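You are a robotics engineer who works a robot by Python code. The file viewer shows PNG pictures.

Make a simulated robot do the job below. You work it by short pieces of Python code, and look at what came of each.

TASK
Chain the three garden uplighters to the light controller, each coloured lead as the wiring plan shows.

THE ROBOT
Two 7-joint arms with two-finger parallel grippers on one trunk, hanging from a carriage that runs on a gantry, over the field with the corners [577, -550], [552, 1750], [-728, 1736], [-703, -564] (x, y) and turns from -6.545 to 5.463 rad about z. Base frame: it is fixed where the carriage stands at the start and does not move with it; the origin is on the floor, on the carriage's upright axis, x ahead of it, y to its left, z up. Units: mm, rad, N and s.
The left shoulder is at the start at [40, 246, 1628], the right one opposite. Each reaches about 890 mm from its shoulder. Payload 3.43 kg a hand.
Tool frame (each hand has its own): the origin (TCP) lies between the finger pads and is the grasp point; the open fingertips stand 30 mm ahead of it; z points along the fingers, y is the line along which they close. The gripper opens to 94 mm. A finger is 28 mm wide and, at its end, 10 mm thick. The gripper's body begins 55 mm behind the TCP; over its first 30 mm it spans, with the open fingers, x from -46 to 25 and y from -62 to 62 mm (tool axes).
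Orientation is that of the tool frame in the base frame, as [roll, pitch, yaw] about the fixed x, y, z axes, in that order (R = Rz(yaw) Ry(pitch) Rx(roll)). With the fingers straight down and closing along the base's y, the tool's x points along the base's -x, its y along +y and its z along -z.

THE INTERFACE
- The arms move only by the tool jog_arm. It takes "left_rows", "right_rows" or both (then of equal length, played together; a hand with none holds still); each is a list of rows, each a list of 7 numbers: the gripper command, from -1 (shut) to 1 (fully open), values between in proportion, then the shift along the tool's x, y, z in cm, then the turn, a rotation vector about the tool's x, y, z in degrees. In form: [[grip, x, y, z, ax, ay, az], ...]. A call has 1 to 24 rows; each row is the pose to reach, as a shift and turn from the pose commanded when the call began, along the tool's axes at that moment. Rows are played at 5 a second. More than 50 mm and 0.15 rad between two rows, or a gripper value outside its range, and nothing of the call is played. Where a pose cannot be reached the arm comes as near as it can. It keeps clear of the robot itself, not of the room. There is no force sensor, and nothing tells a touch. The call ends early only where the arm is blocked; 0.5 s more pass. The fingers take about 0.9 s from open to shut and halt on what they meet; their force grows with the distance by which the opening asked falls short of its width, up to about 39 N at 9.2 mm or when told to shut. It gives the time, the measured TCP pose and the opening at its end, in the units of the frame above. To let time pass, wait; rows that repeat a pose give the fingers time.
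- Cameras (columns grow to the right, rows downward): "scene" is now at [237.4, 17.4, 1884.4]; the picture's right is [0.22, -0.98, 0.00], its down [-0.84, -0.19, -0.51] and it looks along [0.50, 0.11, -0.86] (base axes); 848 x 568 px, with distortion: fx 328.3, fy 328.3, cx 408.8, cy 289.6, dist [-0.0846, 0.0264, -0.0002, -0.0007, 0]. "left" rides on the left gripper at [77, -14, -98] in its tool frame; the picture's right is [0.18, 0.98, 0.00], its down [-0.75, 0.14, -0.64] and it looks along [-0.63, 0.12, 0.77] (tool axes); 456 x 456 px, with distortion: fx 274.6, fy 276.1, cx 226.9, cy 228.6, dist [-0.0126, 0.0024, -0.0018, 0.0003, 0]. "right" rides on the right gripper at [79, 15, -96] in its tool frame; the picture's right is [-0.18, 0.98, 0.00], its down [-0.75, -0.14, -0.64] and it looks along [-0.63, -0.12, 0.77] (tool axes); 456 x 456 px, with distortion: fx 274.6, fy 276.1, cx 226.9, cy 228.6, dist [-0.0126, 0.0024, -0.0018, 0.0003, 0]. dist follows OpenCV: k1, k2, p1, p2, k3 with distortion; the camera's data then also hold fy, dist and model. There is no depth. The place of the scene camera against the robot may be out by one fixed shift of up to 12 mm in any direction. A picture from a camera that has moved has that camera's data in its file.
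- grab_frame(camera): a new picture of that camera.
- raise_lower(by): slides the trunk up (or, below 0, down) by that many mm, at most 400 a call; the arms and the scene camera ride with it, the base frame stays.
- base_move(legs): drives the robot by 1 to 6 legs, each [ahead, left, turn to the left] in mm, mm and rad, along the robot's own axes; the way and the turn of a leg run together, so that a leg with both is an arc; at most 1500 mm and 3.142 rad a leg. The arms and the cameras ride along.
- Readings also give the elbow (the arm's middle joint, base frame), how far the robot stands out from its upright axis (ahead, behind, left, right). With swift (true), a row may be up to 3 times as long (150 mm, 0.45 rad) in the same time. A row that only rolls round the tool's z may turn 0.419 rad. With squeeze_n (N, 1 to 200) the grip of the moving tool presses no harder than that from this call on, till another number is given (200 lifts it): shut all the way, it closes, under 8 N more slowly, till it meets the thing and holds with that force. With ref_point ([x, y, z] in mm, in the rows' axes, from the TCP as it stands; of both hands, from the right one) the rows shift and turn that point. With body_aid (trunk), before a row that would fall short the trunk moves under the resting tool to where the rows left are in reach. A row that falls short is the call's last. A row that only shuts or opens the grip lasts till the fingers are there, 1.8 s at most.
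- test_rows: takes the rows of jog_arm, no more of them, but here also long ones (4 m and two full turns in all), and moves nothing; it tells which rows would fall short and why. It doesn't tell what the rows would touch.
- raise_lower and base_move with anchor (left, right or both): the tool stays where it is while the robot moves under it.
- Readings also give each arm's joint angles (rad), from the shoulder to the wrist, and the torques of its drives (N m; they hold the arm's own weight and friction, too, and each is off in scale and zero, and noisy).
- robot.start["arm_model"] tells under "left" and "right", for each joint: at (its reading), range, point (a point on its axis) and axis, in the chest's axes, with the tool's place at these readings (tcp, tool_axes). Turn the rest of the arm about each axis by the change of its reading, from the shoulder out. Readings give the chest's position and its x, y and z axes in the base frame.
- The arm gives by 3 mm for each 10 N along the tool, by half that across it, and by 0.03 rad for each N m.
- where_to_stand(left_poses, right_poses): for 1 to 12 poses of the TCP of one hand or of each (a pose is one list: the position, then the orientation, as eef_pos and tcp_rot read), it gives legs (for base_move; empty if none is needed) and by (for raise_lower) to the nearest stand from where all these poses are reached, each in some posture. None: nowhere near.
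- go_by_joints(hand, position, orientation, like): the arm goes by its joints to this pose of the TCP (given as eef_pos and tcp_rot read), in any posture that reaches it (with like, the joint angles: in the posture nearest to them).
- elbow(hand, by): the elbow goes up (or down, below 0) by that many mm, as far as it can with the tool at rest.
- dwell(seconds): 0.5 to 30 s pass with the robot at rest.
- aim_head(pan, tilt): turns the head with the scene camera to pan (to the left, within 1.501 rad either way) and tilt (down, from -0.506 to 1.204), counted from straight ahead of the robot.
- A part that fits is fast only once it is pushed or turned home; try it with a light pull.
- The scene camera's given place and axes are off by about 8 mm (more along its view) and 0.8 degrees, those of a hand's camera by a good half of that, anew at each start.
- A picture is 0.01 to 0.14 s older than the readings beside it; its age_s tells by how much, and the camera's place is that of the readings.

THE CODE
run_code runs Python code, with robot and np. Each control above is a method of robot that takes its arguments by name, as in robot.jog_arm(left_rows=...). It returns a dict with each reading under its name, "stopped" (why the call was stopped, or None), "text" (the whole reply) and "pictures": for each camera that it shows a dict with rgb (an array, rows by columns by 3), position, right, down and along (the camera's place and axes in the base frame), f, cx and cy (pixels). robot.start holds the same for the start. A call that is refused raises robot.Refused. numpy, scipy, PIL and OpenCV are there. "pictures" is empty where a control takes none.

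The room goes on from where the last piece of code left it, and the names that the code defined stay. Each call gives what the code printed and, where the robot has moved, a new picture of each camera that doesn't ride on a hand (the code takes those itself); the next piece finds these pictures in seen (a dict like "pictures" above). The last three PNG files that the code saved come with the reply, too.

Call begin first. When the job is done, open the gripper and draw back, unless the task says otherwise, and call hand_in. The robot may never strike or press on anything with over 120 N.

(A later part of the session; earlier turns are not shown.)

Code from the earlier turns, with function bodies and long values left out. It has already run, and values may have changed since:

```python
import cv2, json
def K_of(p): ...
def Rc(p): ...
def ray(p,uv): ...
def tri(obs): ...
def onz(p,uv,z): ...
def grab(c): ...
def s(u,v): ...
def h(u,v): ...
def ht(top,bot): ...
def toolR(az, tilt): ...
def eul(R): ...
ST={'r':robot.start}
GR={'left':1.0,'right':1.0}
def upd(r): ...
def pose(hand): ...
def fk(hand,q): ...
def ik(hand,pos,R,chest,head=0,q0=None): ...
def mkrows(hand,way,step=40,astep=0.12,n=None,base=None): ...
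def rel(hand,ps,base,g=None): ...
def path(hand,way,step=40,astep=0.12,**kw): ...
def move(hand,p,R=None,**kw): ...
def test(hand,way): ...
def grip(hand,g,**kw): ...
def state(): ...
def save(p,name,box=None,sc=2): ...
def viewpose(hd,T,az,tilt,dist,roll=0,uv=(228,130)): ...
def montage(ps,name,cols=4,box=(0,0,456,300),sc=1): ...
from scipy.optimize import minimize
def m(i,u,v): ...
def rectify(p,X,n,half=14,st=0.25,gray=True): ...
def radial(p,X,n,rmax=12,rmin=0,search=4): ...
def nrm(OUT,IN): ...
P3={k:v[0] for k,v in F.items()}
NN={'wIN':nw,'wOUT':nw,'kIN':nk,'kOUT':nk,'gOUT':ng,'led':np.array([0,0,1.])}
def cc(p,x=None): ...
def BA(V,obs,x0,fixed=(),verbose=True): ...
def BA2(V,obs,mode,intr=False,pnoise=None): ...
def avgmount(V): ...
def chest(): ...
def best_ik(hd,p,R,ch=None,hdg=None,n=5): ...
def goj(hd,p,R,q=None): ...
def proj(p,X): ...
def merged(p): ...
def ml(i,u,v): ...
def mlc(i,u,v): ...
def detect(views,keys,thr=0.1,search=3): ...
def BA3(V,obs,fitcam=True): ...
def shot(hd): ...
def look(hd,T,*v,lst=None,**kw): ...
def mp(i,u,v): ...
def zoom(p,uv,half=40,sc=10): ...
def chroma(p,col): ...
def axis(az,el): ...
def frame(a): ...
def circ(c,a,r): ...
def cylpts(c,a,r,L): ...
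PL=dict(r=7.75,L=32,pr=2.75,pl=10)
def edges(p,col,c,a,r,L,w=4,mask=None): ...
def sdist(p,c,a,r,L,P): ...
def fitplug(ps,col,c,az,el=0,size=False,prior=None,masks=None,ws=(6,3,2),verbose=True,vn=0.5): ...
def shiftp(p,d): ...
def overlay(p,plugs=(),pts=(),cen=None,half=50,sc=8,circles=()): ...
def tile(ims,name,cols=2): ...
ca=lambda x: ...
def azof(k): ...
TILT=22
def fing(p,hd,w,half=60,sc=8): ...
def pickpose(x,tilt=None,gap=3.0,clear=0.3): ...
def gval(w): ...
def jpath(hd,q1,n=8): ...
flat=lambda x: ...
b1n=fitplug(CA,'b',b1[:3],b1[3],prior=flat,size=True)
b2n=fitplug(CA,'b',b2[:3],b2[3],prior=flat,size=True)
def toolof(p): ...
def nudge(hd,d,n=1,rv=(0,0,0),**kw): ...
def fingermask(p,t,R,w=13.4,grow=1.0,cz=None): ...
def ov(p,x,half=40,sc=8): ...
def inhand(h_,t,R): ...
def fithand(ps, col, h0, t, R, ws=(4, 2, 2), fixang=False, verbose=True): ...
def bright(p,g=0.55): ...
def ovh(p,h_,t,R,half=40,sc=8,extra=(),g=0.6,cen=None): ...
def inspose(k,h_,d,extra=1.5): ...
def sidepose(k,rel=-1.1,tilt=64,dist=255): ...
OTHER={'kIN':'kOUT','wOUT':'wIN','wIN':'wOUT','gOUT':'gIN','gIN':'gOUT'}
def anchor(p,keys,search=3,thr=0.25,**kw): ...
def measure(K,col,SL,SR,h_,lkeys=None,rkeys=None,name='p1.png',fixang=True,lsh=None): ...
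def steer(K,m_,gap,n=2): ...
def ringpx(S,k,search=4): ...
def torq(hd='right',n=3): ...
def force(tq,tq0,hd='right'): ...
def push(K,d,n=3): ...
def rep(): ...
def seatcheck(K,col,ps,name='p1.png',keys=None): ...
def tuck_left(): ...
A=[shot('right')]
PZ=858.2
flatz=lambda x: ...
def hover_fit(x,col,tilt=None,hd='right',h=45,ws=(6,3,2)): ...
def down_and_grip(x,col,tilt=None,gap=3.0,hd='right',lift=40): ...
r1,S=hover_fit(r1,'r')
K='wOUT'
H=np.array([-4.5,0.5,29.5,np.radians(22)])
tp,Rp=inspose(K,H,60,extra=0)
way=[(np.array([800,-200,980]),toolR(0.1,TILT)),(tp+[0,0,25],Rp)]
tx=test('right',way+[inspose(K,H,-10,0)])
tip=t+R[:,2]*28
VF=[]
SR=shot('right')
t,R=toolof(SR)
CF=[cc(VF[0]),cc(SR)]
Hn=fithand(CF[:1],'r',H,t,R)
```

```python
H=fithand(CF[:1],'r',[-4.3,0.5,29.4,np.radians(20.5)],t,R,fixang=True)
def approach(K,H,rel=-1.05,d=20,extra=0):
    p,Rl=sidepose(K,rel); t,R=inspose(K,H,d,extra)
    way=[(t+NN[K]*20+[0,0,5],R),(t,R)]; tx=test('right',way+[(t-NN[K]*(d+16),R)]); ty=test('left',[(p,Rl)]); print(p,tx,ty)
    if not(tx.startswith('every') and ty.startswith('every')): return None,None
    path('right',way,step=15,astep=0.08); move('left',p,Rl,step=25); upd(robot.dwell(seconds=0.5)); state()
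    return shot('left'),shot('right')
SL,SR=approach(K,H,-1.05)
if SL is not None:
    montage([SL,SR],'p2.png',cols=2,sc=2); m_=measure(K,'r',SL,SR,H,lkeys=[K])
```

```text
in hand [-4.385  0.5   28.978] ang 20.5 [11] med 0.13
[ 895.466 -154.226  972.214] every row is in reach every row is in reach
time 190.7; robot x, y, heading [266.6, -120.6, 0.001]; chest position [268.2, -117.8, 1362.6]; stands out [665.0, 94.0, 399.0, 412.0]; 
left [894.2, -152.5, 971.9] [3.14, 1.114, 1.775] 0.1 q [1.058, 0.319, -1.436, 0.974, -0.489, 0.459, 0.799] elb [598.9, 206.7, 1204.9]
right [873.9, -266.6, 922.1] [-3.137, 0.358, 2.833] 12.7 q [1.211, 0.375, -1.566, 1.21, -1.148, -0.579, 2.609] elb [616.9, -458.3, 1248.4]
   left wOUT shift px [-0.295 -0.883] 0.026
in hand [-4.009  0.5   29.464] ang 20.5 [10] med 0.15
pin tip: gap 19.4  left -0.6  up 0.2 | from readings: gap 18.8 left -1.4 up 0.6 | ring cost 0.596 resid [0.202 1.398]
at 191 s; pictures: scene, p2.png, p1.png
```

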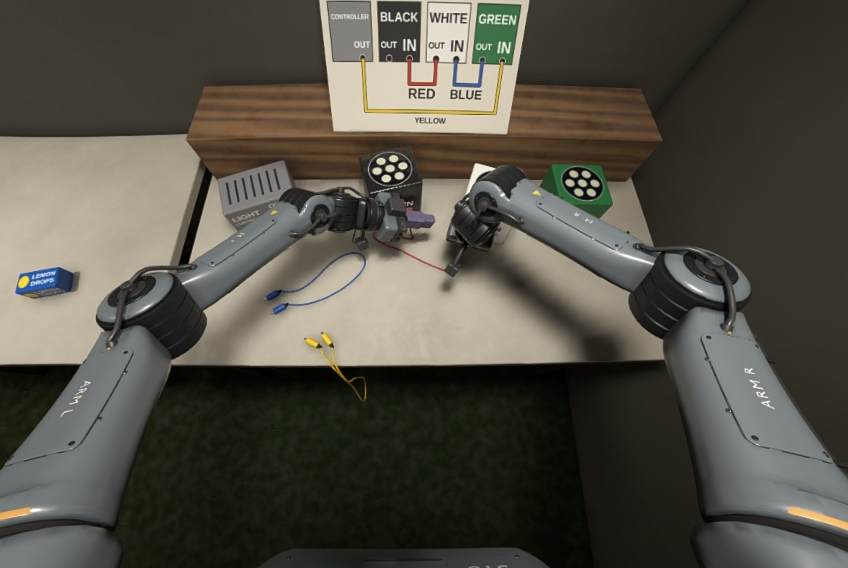

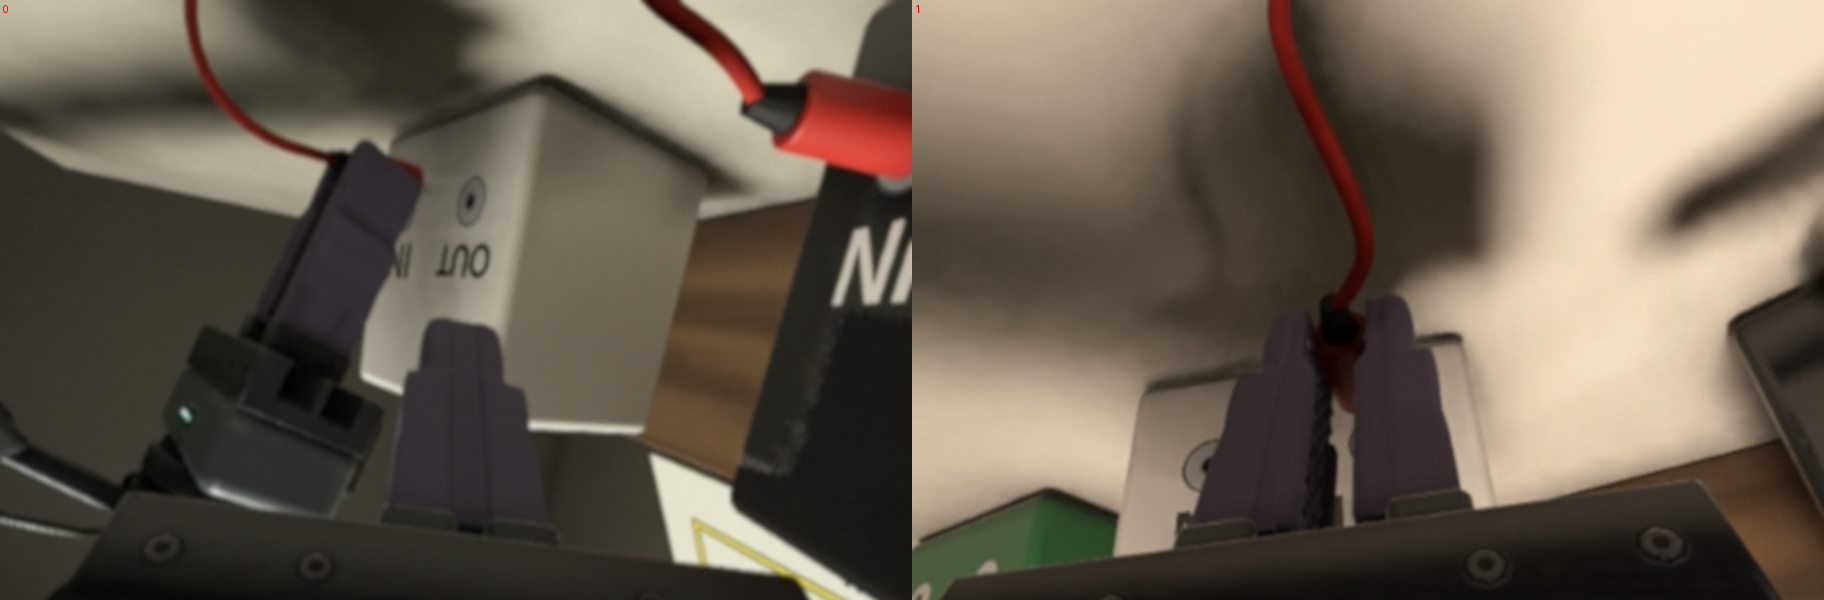

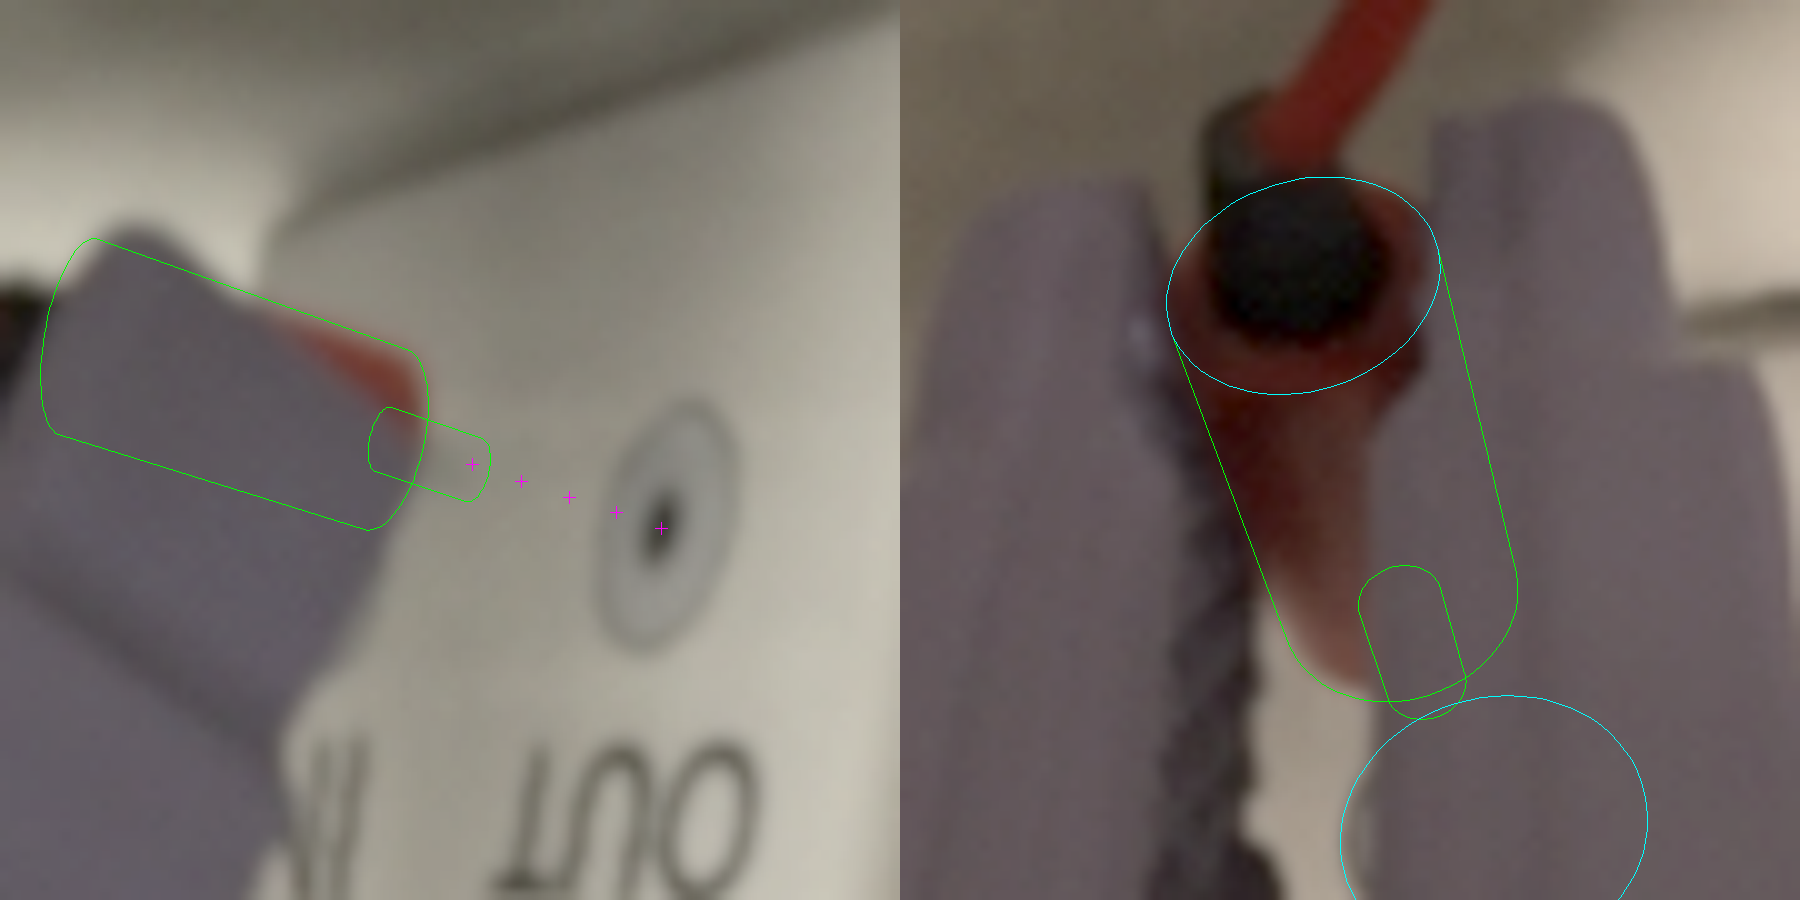

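```python
FM=np.zeros((456,456),'uint8')
cv2.fillPoly(FM,[np.array([(179,157),(198,153),(205,165),(209,205),(212,262),(220,262),(220,175),(226,147),(247,146),(254,172),(263,173),(274,243),(284,245),(395,237),(456,300),(456,456),(0,456),(0,300),(18,285),(129,272),(131,261),(139,259),(159,188),(173,184)],'int32')],1)
FM=cv2.dilate(FM,np.ones((5,5),'uint8'))
def radial(p,X,n,rmax=12,rmin=0,search=4):
    I,A,B,a,b=rectify(p,X,n,half=rmax+search+1,st=0.4)
    I=np.log(np.maximum(I,1)+15); vis=np.ones_like(I)
    if p['cam']=='right' and GR['right']<-.9:
        uv=np.clip(np.round(proj(p,np.array(X)+A[...,None]*a+B[...,None]*b)).astype(int),0,455); vis=1.0-FM[uv[...,1],uv[...,0]]
    def cost(c):
        r=np.hypot(A-c[0],B-c[1]); w=np.clip((rmax-r)/1.0,0,1)*np.clip((r-rmin+1)/1.0,0,1)*vis; mk=w>0
        if mk.sum()<300: return 9
        rr=r[mk]; ww=np.sqrt(w[mk]); kn=np.arange(max(0,rmin-1),rmax+.7,.7)
        Bm=np.c_[np.maximum(0,1-np.abs(rr[:,None]-kn)/.7),(A[mk]-c[0]),(B[mk]-c[1])]*ww[:,None]; y=I[mk]*ww
        co=np.linalg.solve(Bm.T@Bm+1e-6*np.eye(Bm.shape[1]),Bm.T@y); res=y-Bm@co
        B0=np.c_[np.ones(mk.sum()),A[mk],B[mk]]*ww[:,None]; r0=y-B0@np.linalg.lstsq(B0,y,rcond=None)[0]
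        return (res@res)/(r0@r0)
    gs=np.arange(-search,search+.1,1.0); best=min(((cost((x,y)),x,y) for x in gs for y in gs))
    o=minimize(cost,best[1:],method='Nelder-Mead',options=dict(xatol=0.01,fatol=1e-5,initial_simplex=np.array([best[1:],(best[1]+.5,best[2]),(best[1],best[2]+.5)])))
    return proj(p,np.array(X)+o.x[0]*a+o.x[1]*b),o.fun,o.x
m_=measure(K,'r',SL,SR,H,lkeys=[K])
SL,SR=steer(K,m_,7,n=4); m_=measure(K,'r',SL,SR,H,lkeys=[K])
```

```text
left wOUT shift px [-0.295 -0.883] 0.026
in hand [-4.009  0.5   29.464] ang 20.5 [10] med 0.15
pin tip: gap 18.9  left -1.5  up 0.0 | from readings: gap 18.8 left -1.4 up 0.6 | ring cost 0.043 resid [0.136 0.94 ]
   left wOUT shift px [-0.268 -0.705] 0.044
in hand [-4.626  0.5   30.216] ang 20.5 [11] med 0.23
pin tip: gap 7.9  left 0.5  up -1.1 | from readings: gap 8.4 left 0.4 up -0.1 | ring cost 0.010 resid [0.259 1.756]
at 192 s; pictures: scene, p1.png
```

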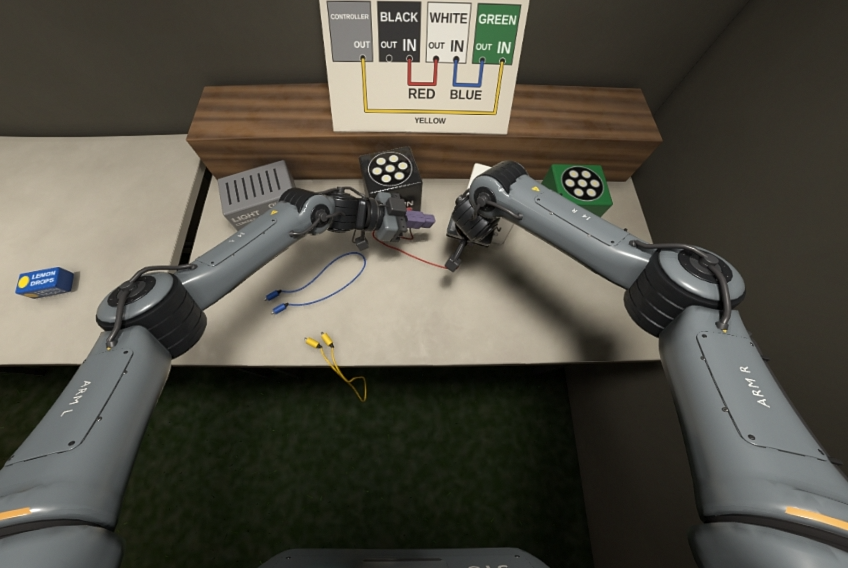

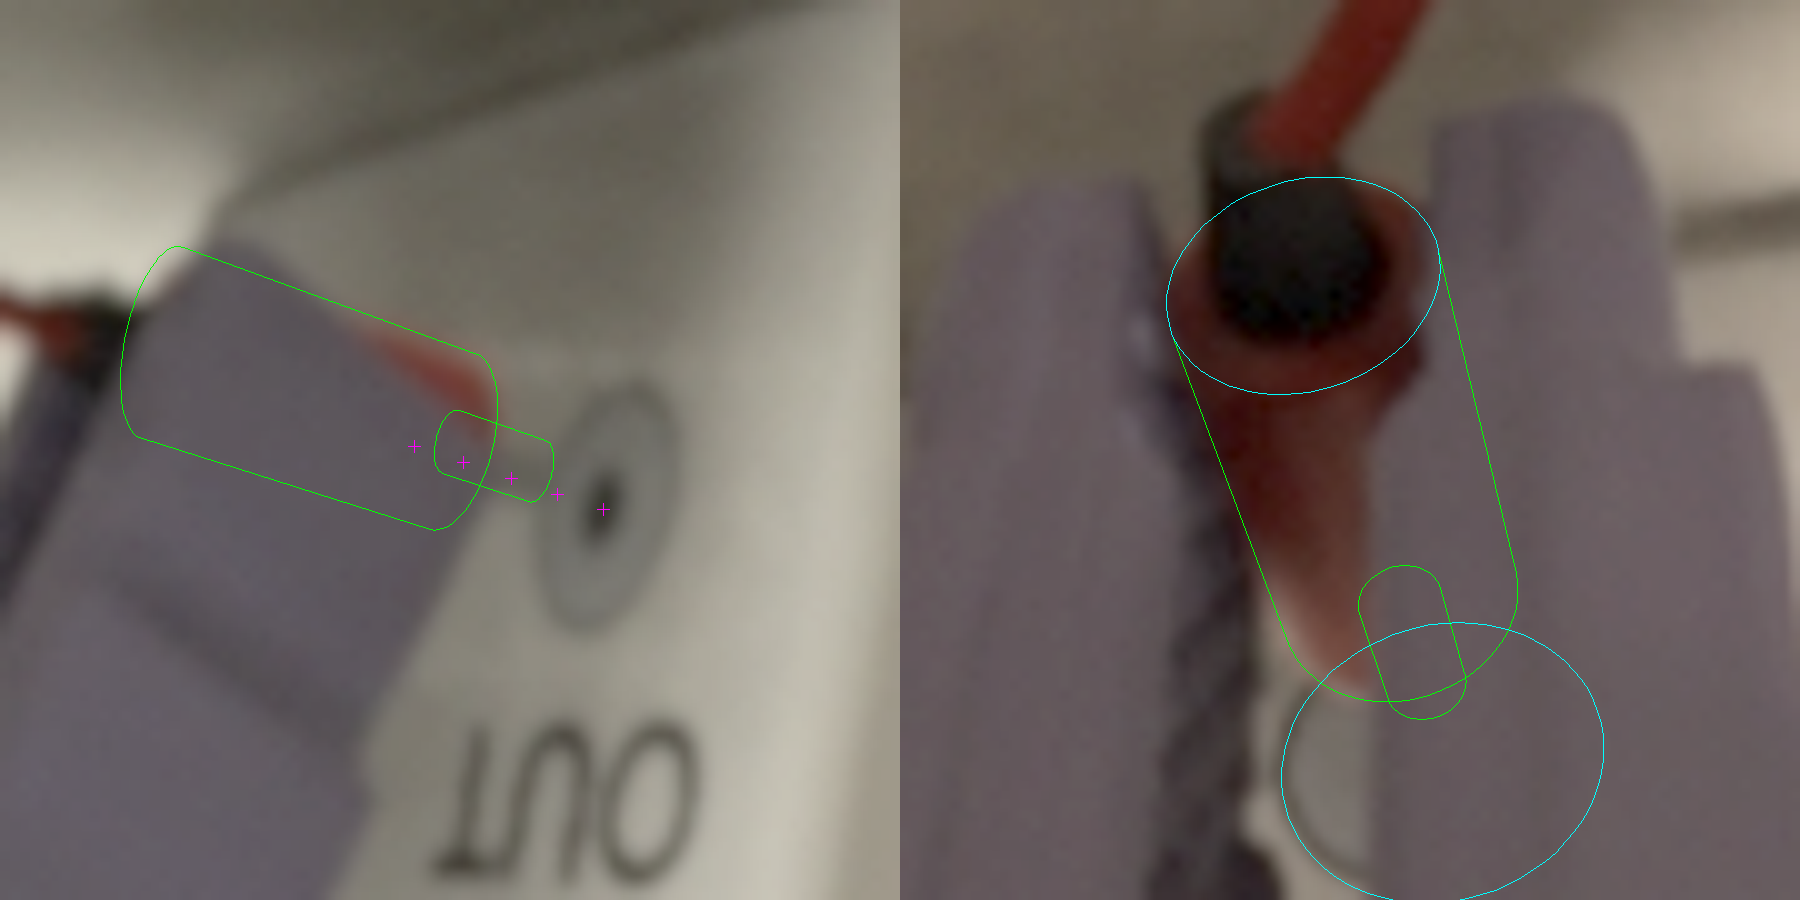

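```python
SL,SR=steer(K,(8,0.4,-0.6),2,n=2); m_=measure(K,'r',SL,SR,H,lsh=ST['lsh']); tq0=torq()
```

```text
in hand [-4.119  0.5   30.418] ang 20.5 [10] med 0.36
pin tip: gap 1.8  left 0.3  up -0.5 | from readings: gap 2.2 left 0.4 up 1.0 | ring cost 0.016 resid [0.284 1.873]
at 195 s; pictures: scene, p1.png
```

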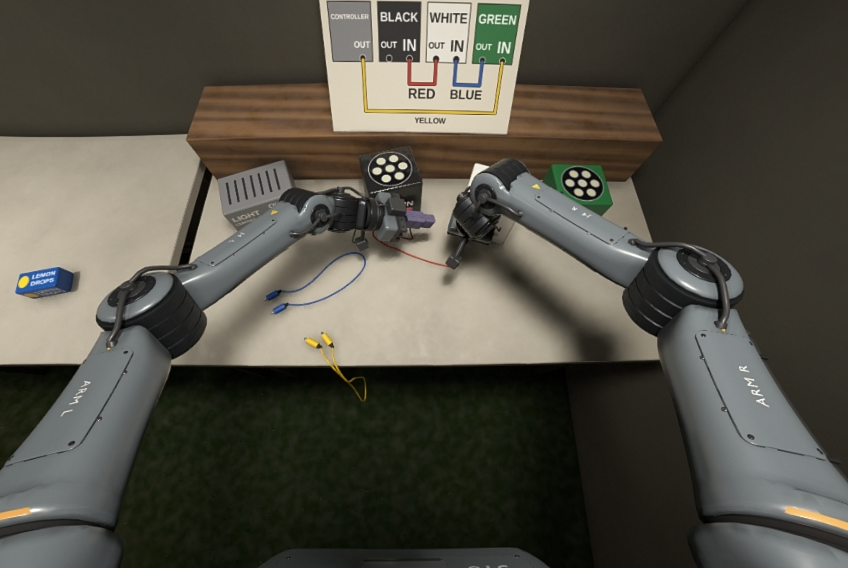

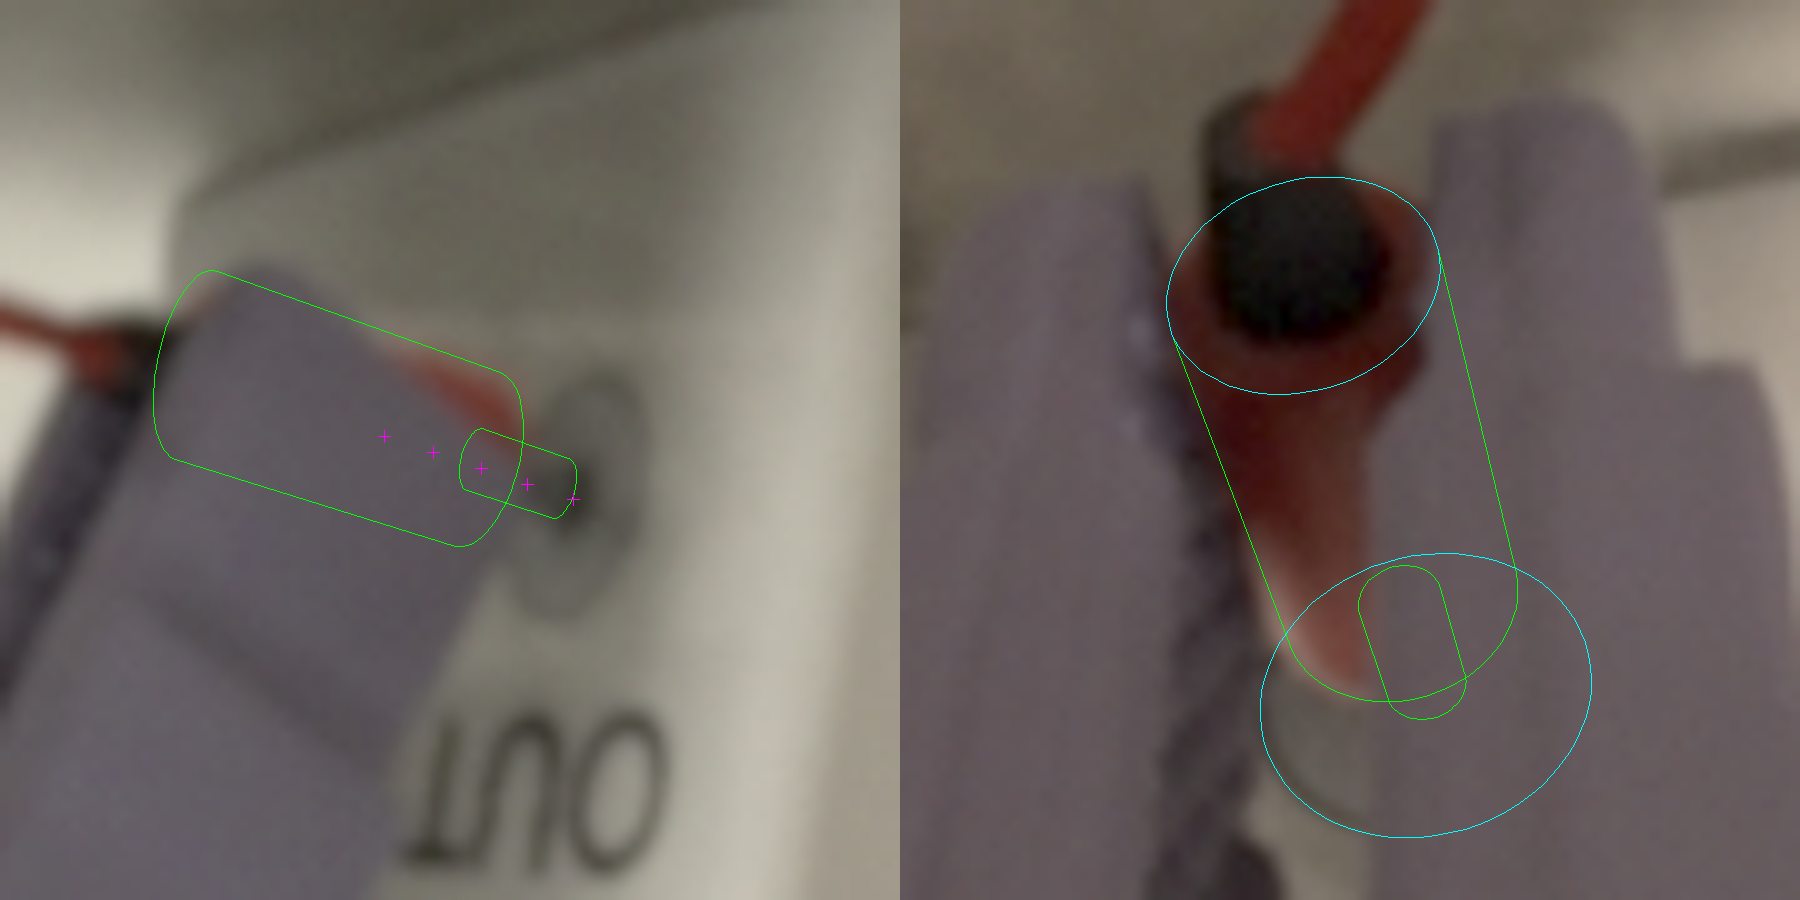

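```python
def pushlog(K,H,steps,ring=None,fmax=14):
    global SL,SR
    ring=ring or OTHER.get(K)
    for d in steps:
        nudge('right',-NN[K]*d,n=max(1,int(abs(d)/1.5))); F_=force(torq(n=2),tq0); SR=shot('right'); t,R=toolof(SR); c,a=inhand(H,t,R); e=c+a*(PL['L']/2+PL['pl'])-P3[K]
        u=np.cross([0,0,1],-NN[K]); fa=-F_@NN[K]
        print('step %4.1f  F along %5.1f left %4.1f up %4.1f | gap %5.1f left %4.1f up %4.1f | w %.1f'%(d,fa,F_@u,F_[2],e@NN[K],e@u,e[2],ST['r']['right_grip_width']),ringpx(SR,ring,search=3) if ring else '')
        if fa>fmax or (e@NN[K]>-1 and fa>5 and d>0): print('halt'); break
    SL=shot('left'); tile([zoom(bright(SL),(228,100),45,10),zoom(bright(SR),(215,175),45,10)],'p1.png')
pushlog(K,H,[5,4,3,3])
```

```text
step  5.0  F along   2.3 left  1.2 up -0.9 | gap  -1.7 left -0.5 up  0.1 | w 12.7 [133.209 217.53 ]
step  4.0  F along   4.6 left  1.5 up -1.3 | gap  -3.2 left  0.4 up  0.3 | w 12.7 [131.799 215.865]
step  3.0  F along   7.6 left  1.9 up  0.0 | gap  -5.6 left  0.4 up  0.6 | w 12.7 [130.75  214.614]
step  3.0  F along   6.6 left  1.9 up -1.9 | gap  -9.8 left  0.6 up  0.1 | w 12.7 [127.562 211.242]
at 202 s; pictures: scene, p1.png
```

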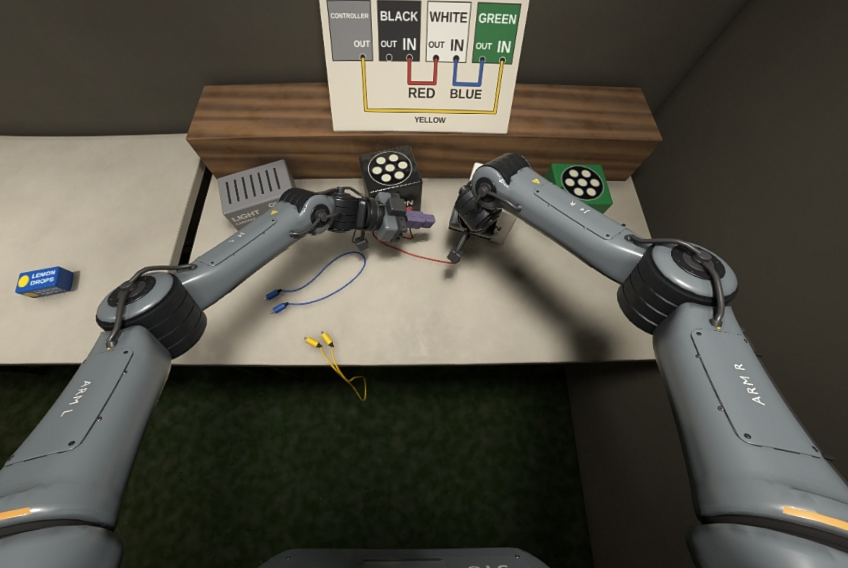

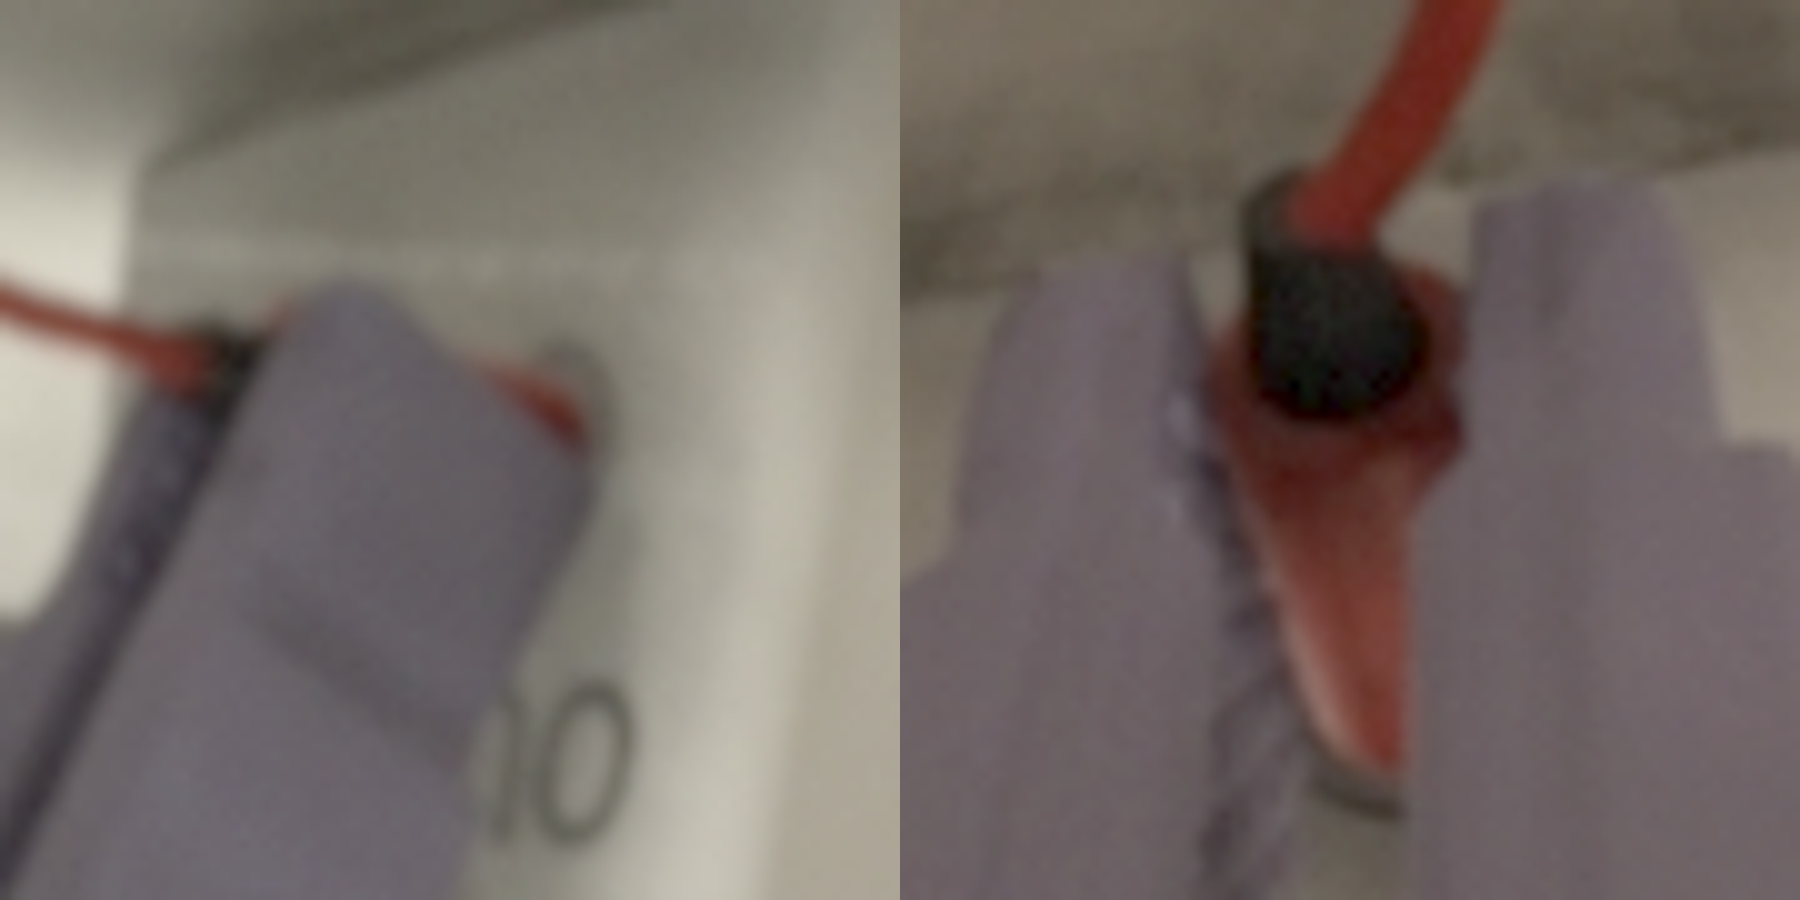

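```python
pushlog(K,H,[2,-5,-4,2.5])
def release(K,col,keys=None):
    global SL,SR
    print('open',grip('right',gval(32)))
    nudge('right',NN[K]*10+[0,0,25],n=3); nudge('right',NN[K]*35+[0,0,35],n=3); upd(robot.dwell(seconds=0.5))
    SL=shot('left');SR=shot('right'); seatcheck(K,col,[SL,SR],keys=keys)
release(K,'r')
```

```text
step  2.0  F along   9.6 left  2.0 up -2.5 | gap  -9.2 left  0.4 up -0.1 | w 12.7 [127.498 211.196]
step -5.0  F along   1.0 left  2.3 up  0.3 | gap  -9.7 left  0.1 up  0.3 | w 12.7 [127.576 211.415]
step -4.0  F along  -5.8 left  1.5 up  4.8 | gap  -9.1 left -0.4 up  0.5 | w 12.7 [127.616 211.509]
step  2.5  F along  -2.4 left  1.8 up  3.9 | gap  -9.2 left  0.4 up  0.7 | w 12.7 [127.637 211.412]
open 32.0
   left wIN shift px [-1.906  3.387] 0.487
   right wIN shift px [  3.966 -13.868] 0.458
plug c [ 913.799 -277.074  895.532] az -0.322 el -0.011 r 7.00 L 27.60 n [50, 47] med 0.12 shifts [ 0.003  0.005 -0.002 -0.005]
front face gap 0.62
at 212 s; pictures: scene, p1.png
```

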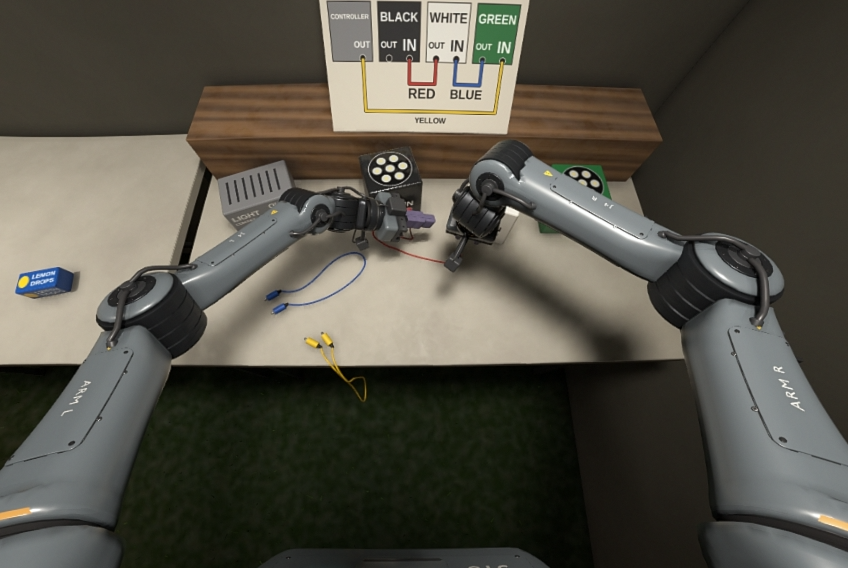

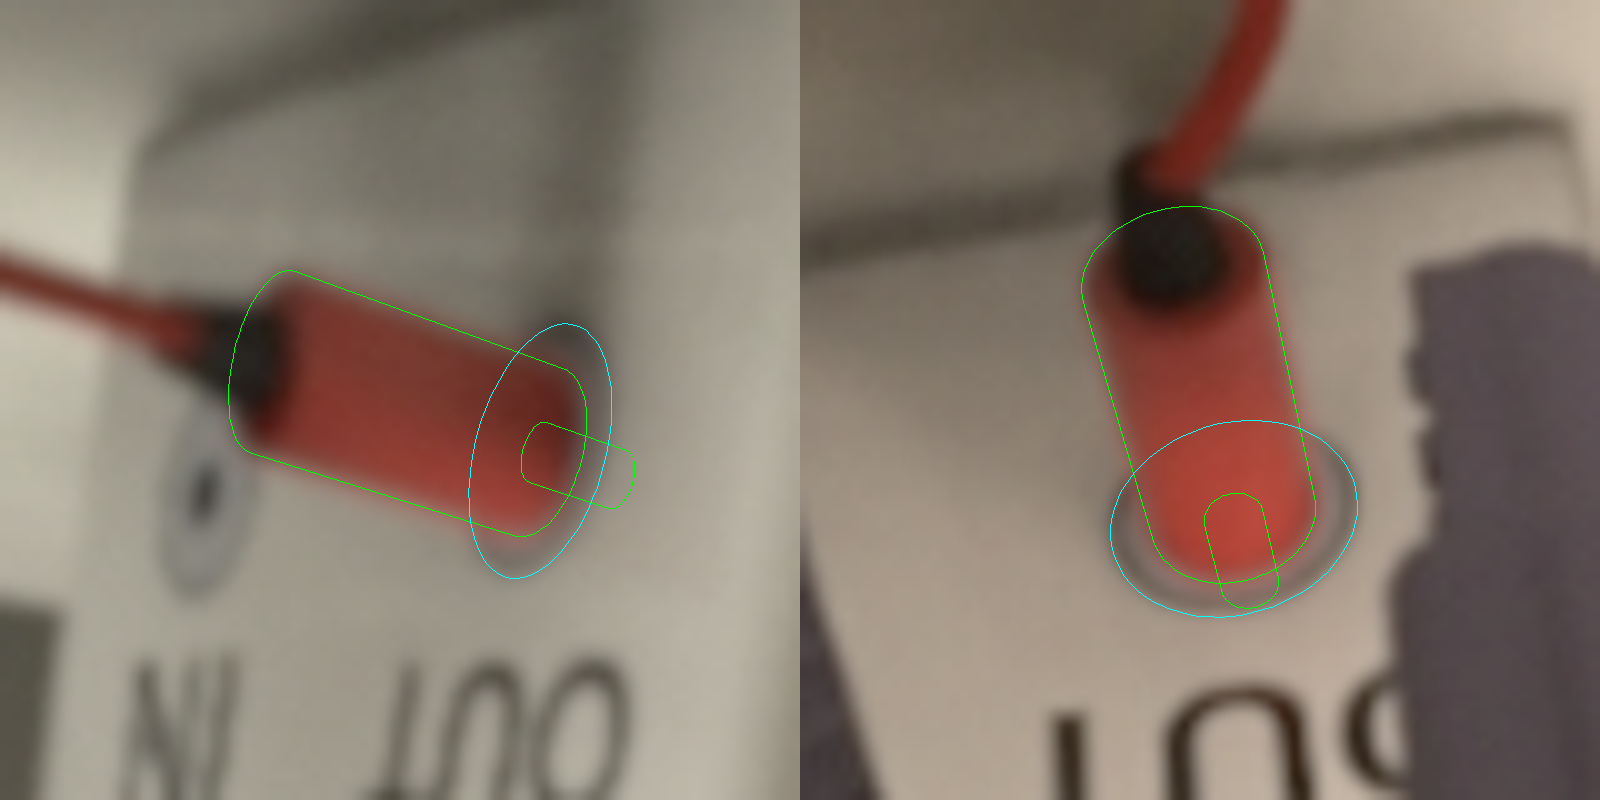

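```python
tuck_left()
VG=[]
TG=np.array([935,-542,895])
for v in [(-0.3,28,300,0),(0.1,30,260,0),(0.5,30,280,0),(0.1,45,260,0),(-0.35,40,270,0)]:
    look('right',TG,*v,lst=VG,uv=(228,105))
montage(VG,'p1.png',cols=3,sc=1.4)
```

```text
(-0.3, 28, 300, 0) [ 846.971 -516.276 1064.07 ] [1.314, 1.077, -1.412, 1.672, -1.168, -0.49, 2.347] [493.5, -647.5, 1319.5]
(0.1, 30, 260, 0) [ 866.659 -552.2   1032.791] [1.29, 1.154, -1.482, 1.546, -0.878, -0.232, 1.759] [469.5, -661.1, 1318.0]
(0.5, 30, 280, 0) [ 863.057 -584.018 1046.779] [1.326, 1.176, -1.492, 1.372, -0.908, 0.101, 1.272] [463.2, -666.1, 1325.6]
(0.1, 45, 260, 0) [ 833.515 -555.525 1010.232] [1.058, 1.339, -1.485, 1.759, -0.386, -0.328, 1.635] [405.9, -684.2, 1313.2]
(-0.35, 40, 270, 0) [ 839.958 -510.346 1024.362] [1.133, 1.126, -1.412, 1.805, -0.866, -0.782, 2.306] [470.7, -657.5, 1297.7]
at 224 s; pictures: scene, p1.png
```

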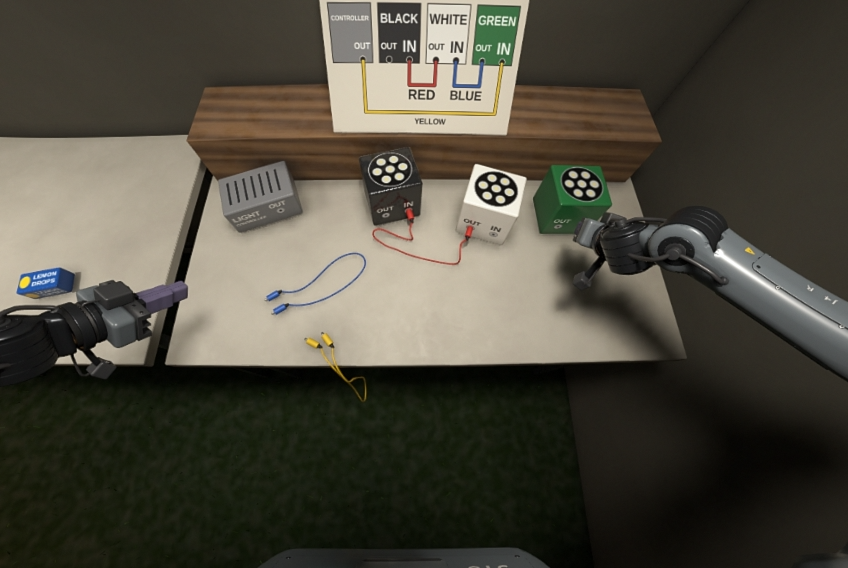

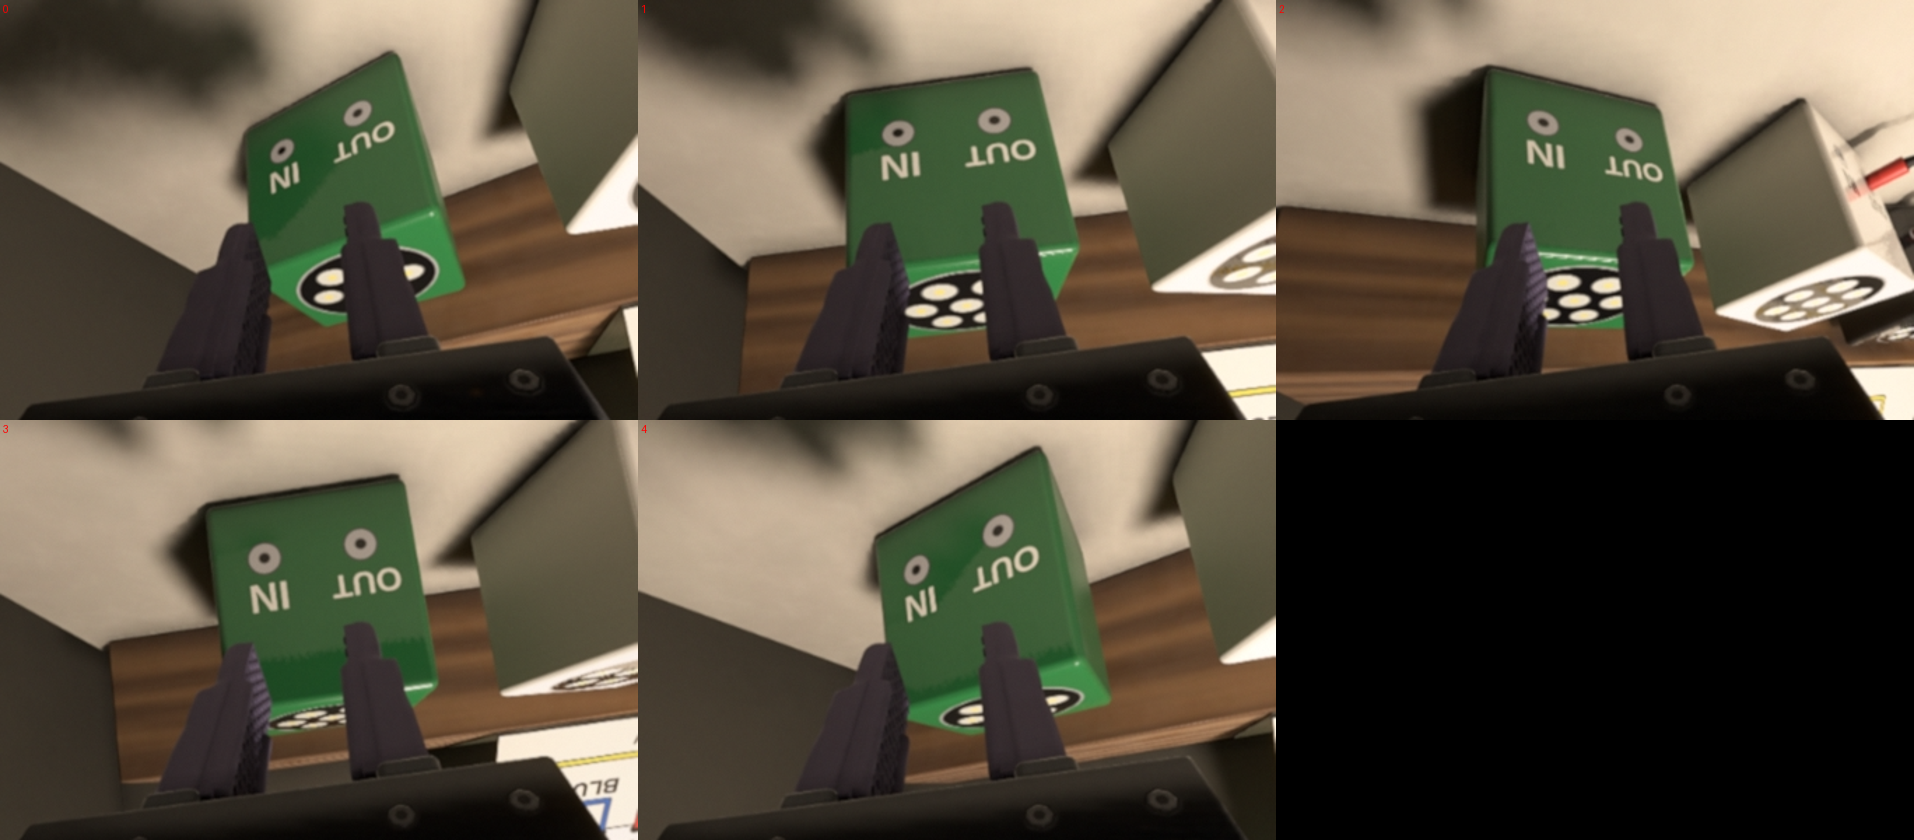

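```python
def mg(i,u,v): return (cc(VG[i]),((u-638*(i%3)+.5)/1.4-.5,(v-420*(i//3)+.5)/1.4-.5))
P3['gIN']=tri([mg(0,282,150),mg(1,898,132),mg(2,1543,123),mg(3,264,557),mg(4,916,569)])[0]
P3['gOUT']=tri([mg(0,357,113),mg(1,994,120),mg(2,1629,139),mg(3,360,543),mg(4,997,530)])[0]
NN['gIN']=NN['gOUT']=nrm(P3['gOUT'],P3['gIN'])
ob=detect(list(enumerate(VG)),['gIN','gOUT'],thr=0.1); print(len(ob))
x,X=BA3(VG,ob,fitcam=False); P3.update(X); NN['gIN']=NN['gOUT']=nrm(P3['gOUT'],P3['gIN']); print(X,np.linalg.norm(P3['gIN']-P3['gOUT']),azof('gIN'))
b1=b1n.copy(); b2=b2n.copy(); b1[2]=b2[2]=PZ
qh=np.array([1.2,0.4,-1.6,1.1,-0.96,0.09,0.9])
for x_ in (b1,b2):
  t,R=pickpose(x_)
  for hg in (0.45,0.7,0.9):
    for bx,by in [(270,0),(270,100),(200,0)]:
        q,e,m_,el=ik('right',t,R,np.array([bx,by,1363]),hg,qh); q2,e2,m2,el2=ik('right',t+[0,0,100],R,np.array([bx,by,1363]),hg,q); print(hg,bx,by,q,round(e,1),round(m_,2),round(m2,2),el)
```

```text
10
L [ 1.553  4.797 -6.641 -0.173 -2.309 -0.001] [0.01 0.01 0.01 0.01 0.01 0.01]
R [ 3.656  8.351  0.551 -5.417  7.426  2.012] [0.01 0.01 0.01 0.01 0.01 0.01]
rms 0.031143901181976675 pose sd [0.176 0.251 0.08  0.371 0.294 0.185]
{'gIN': array([ 934.803, -569.994,  896.05 ]), 'gOUT': array([ 933.833, -510.423,  896.098])} 59.57903922005531 0.016286473201737386
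0.45 270 0 [ 1.208  0.317 -1.706  1.143 -0.961  0.092  0.665] 0.0 0.5 0.49 [ 724.016 -138.684 1241.522]
0.45 270 100 [ 1.172  0.611 -1.681  1.432 -0.953  0.035  0.628] 0.0 0.51 0.47 [ 730.368 -138.627 1245.134]
0.45 200 0 [ 1.257  0.175 -1.796  0.747 -0.974  0.328  0.503] 0.0 0.49 0.46 [ 644.018  -91.156 1251.742]
0.7 270 0 [ 1.113  0.707 -1.594  1.452 -0.925 -0.03   0.766] 0.0 0.54 0.48 [ 776.013 -152.499 1239.489]
0.7 270 100 [ 0.992  0.978 -1.513  1.676 -0.911 -0.06   0.681] 0.0 0.55 0.46 [ 767.473 -147.524 1246.935]
0.7 200 0 [ 1.178  0.648 -1.639  1.187 -0.942  0.137  0.629] 0.0 0.52 0.47 [ 708.401 -128.708 1250.339]
0.9 270 0 [ 0.947  0.999 -1.447  1.646 -0.882 -0.093  0.809] 0.0 0.58 0.48 [ 804.781 -153.639 1243.925]
0.9 270 100 [ 0.677  1.248 -1.257  1.832 -0.828 -0.093  0.703] 0.0 0.64 0.47 [ 789.46  -143.135 1263.323]
0.9 200 0 [ 1.035  0.972 -1.5    1.42  -0.902  0.064  0.686] 0.0 0.56 0.46 [ 739.669 -137.89  1254.31 ]
0.45 270 0 [ 1.179  0.415 -1.691  1.348 -0.951 -0.003  0.729] 0.0 0.51 0.49 [ 727.269 -172.831 1236.359]
0.45 270 100 [ 1.126  0.699 -1.658  1.595 -0.947 -0.046  0.661] 0.0 0.52 0.47 [ 723.519 -169.994 1240.309]
0.45 200 0 [ 1.229  0.334 -1.726  1.053 -0.969  0.172  0.582] 0.0 0.5 0.48 [ 657.349 -143.674 1247.662]
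0.7 270 0 [ 1.059  0.778 -1.568  1.611 -0.917 -0.114  0.808] 0.0 0.55 0.48 [ 773.569 -179.535 1234.121]
0.7 270 100 [ 0.902  1.047 -1.46   1.811 -0.898 -0.134  0.699] 0.0 0.57 0.46 [ 757.62  -174.316 1243.93 ]
0.7 200 0 [ 1.129  0.746 -1.603  1.386 -0.931  0.044  0.683] 0.0 0.54 0.47 [ 708.9   -163.977 1246.74 ]
0.9 270 0 [ 0.86   1.053 -1.398  1.784 -0.868 -0.173  0.839] 0.0 0.6 0.48 [ 800.104 -177.206 1240.271]
0.9 270 100 [ 0.516  1.299 -1.154  1.952 -0.79  -0.16   0.711] 0.0 0.56 0.34 [ 780.449 -165.417 1266.126]
0.9 200 0 [ 0.952  1.048 -1.444  1.585 -0.886 -0.017  0.726] 0.0 0.58 0.47 [ 736.173 -167.589 1252.507]
at 224 s; pictures: none, as the robot has not moved
```

```python
P3['gIN'][2]=P3['gOUT'][2]=895.8
move('right',[770,-330,1040],toolR(0.6,TILT))
r=upd(robot.base_move(legs=[[0,118,0],[0,0,0.45]])); state()
t,R=pickpose(b2,clear=0); way=[(t+[0,0,120],R)]; tx=test('right',way+[(t,R)]); print(tx)
if tx.startswith('every'):
    path('right',way); upd(robot.dwell(seconds=0.5)); S=shot('right'); montage([S],'p2.png',cols=1,sc=2)
    b2=fitplug([cc(S)],'b',b2[:3],b2[3],prior=flatz)
    b2,S=hover_fit(b2,'b'); overlay(cc(S),[ca(b2)],half=60,sc=7).save('p1.png')
```

```text
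time 229.2; robot x, y, heading [270.3, 3.9, 0.447]; chest position [268.9, -1.1, 1363.8]; stands out [535.0, 94.0, 647.0, 575.0]; 
left [455.9, 533.8, 1098.9] [3.138, 0.843, 2.987] 0.1 q [0.82, 1.868, -1.316, 2.229, -0.255, 0.099, 1.319] elb [10.3, 516.8, 1414.4]
right [812.1, 26.7, 1041.1] [3.141, 0.382, -2.089] 32.0 q [1.285, 0.942, -1.435, 1.937, -1.166, -0.316, 1.855] elb [717.4, -340.3, 1304.9]
every row is in reach
plug c [722.785 182.462 858.182] az 2.142 el -0.000 r 6.99 L 27.60 n [64] med 0.25 shifts [-0.001 -0.039]
plug c [722.959 181.487 858.159] az 2.131 el -0.001 r 6.99 L 27.60 n [67] med 0.4 shifts [-0.005 -0.081]
at 233 s; pictures: scene, p2.png, p1.png
```

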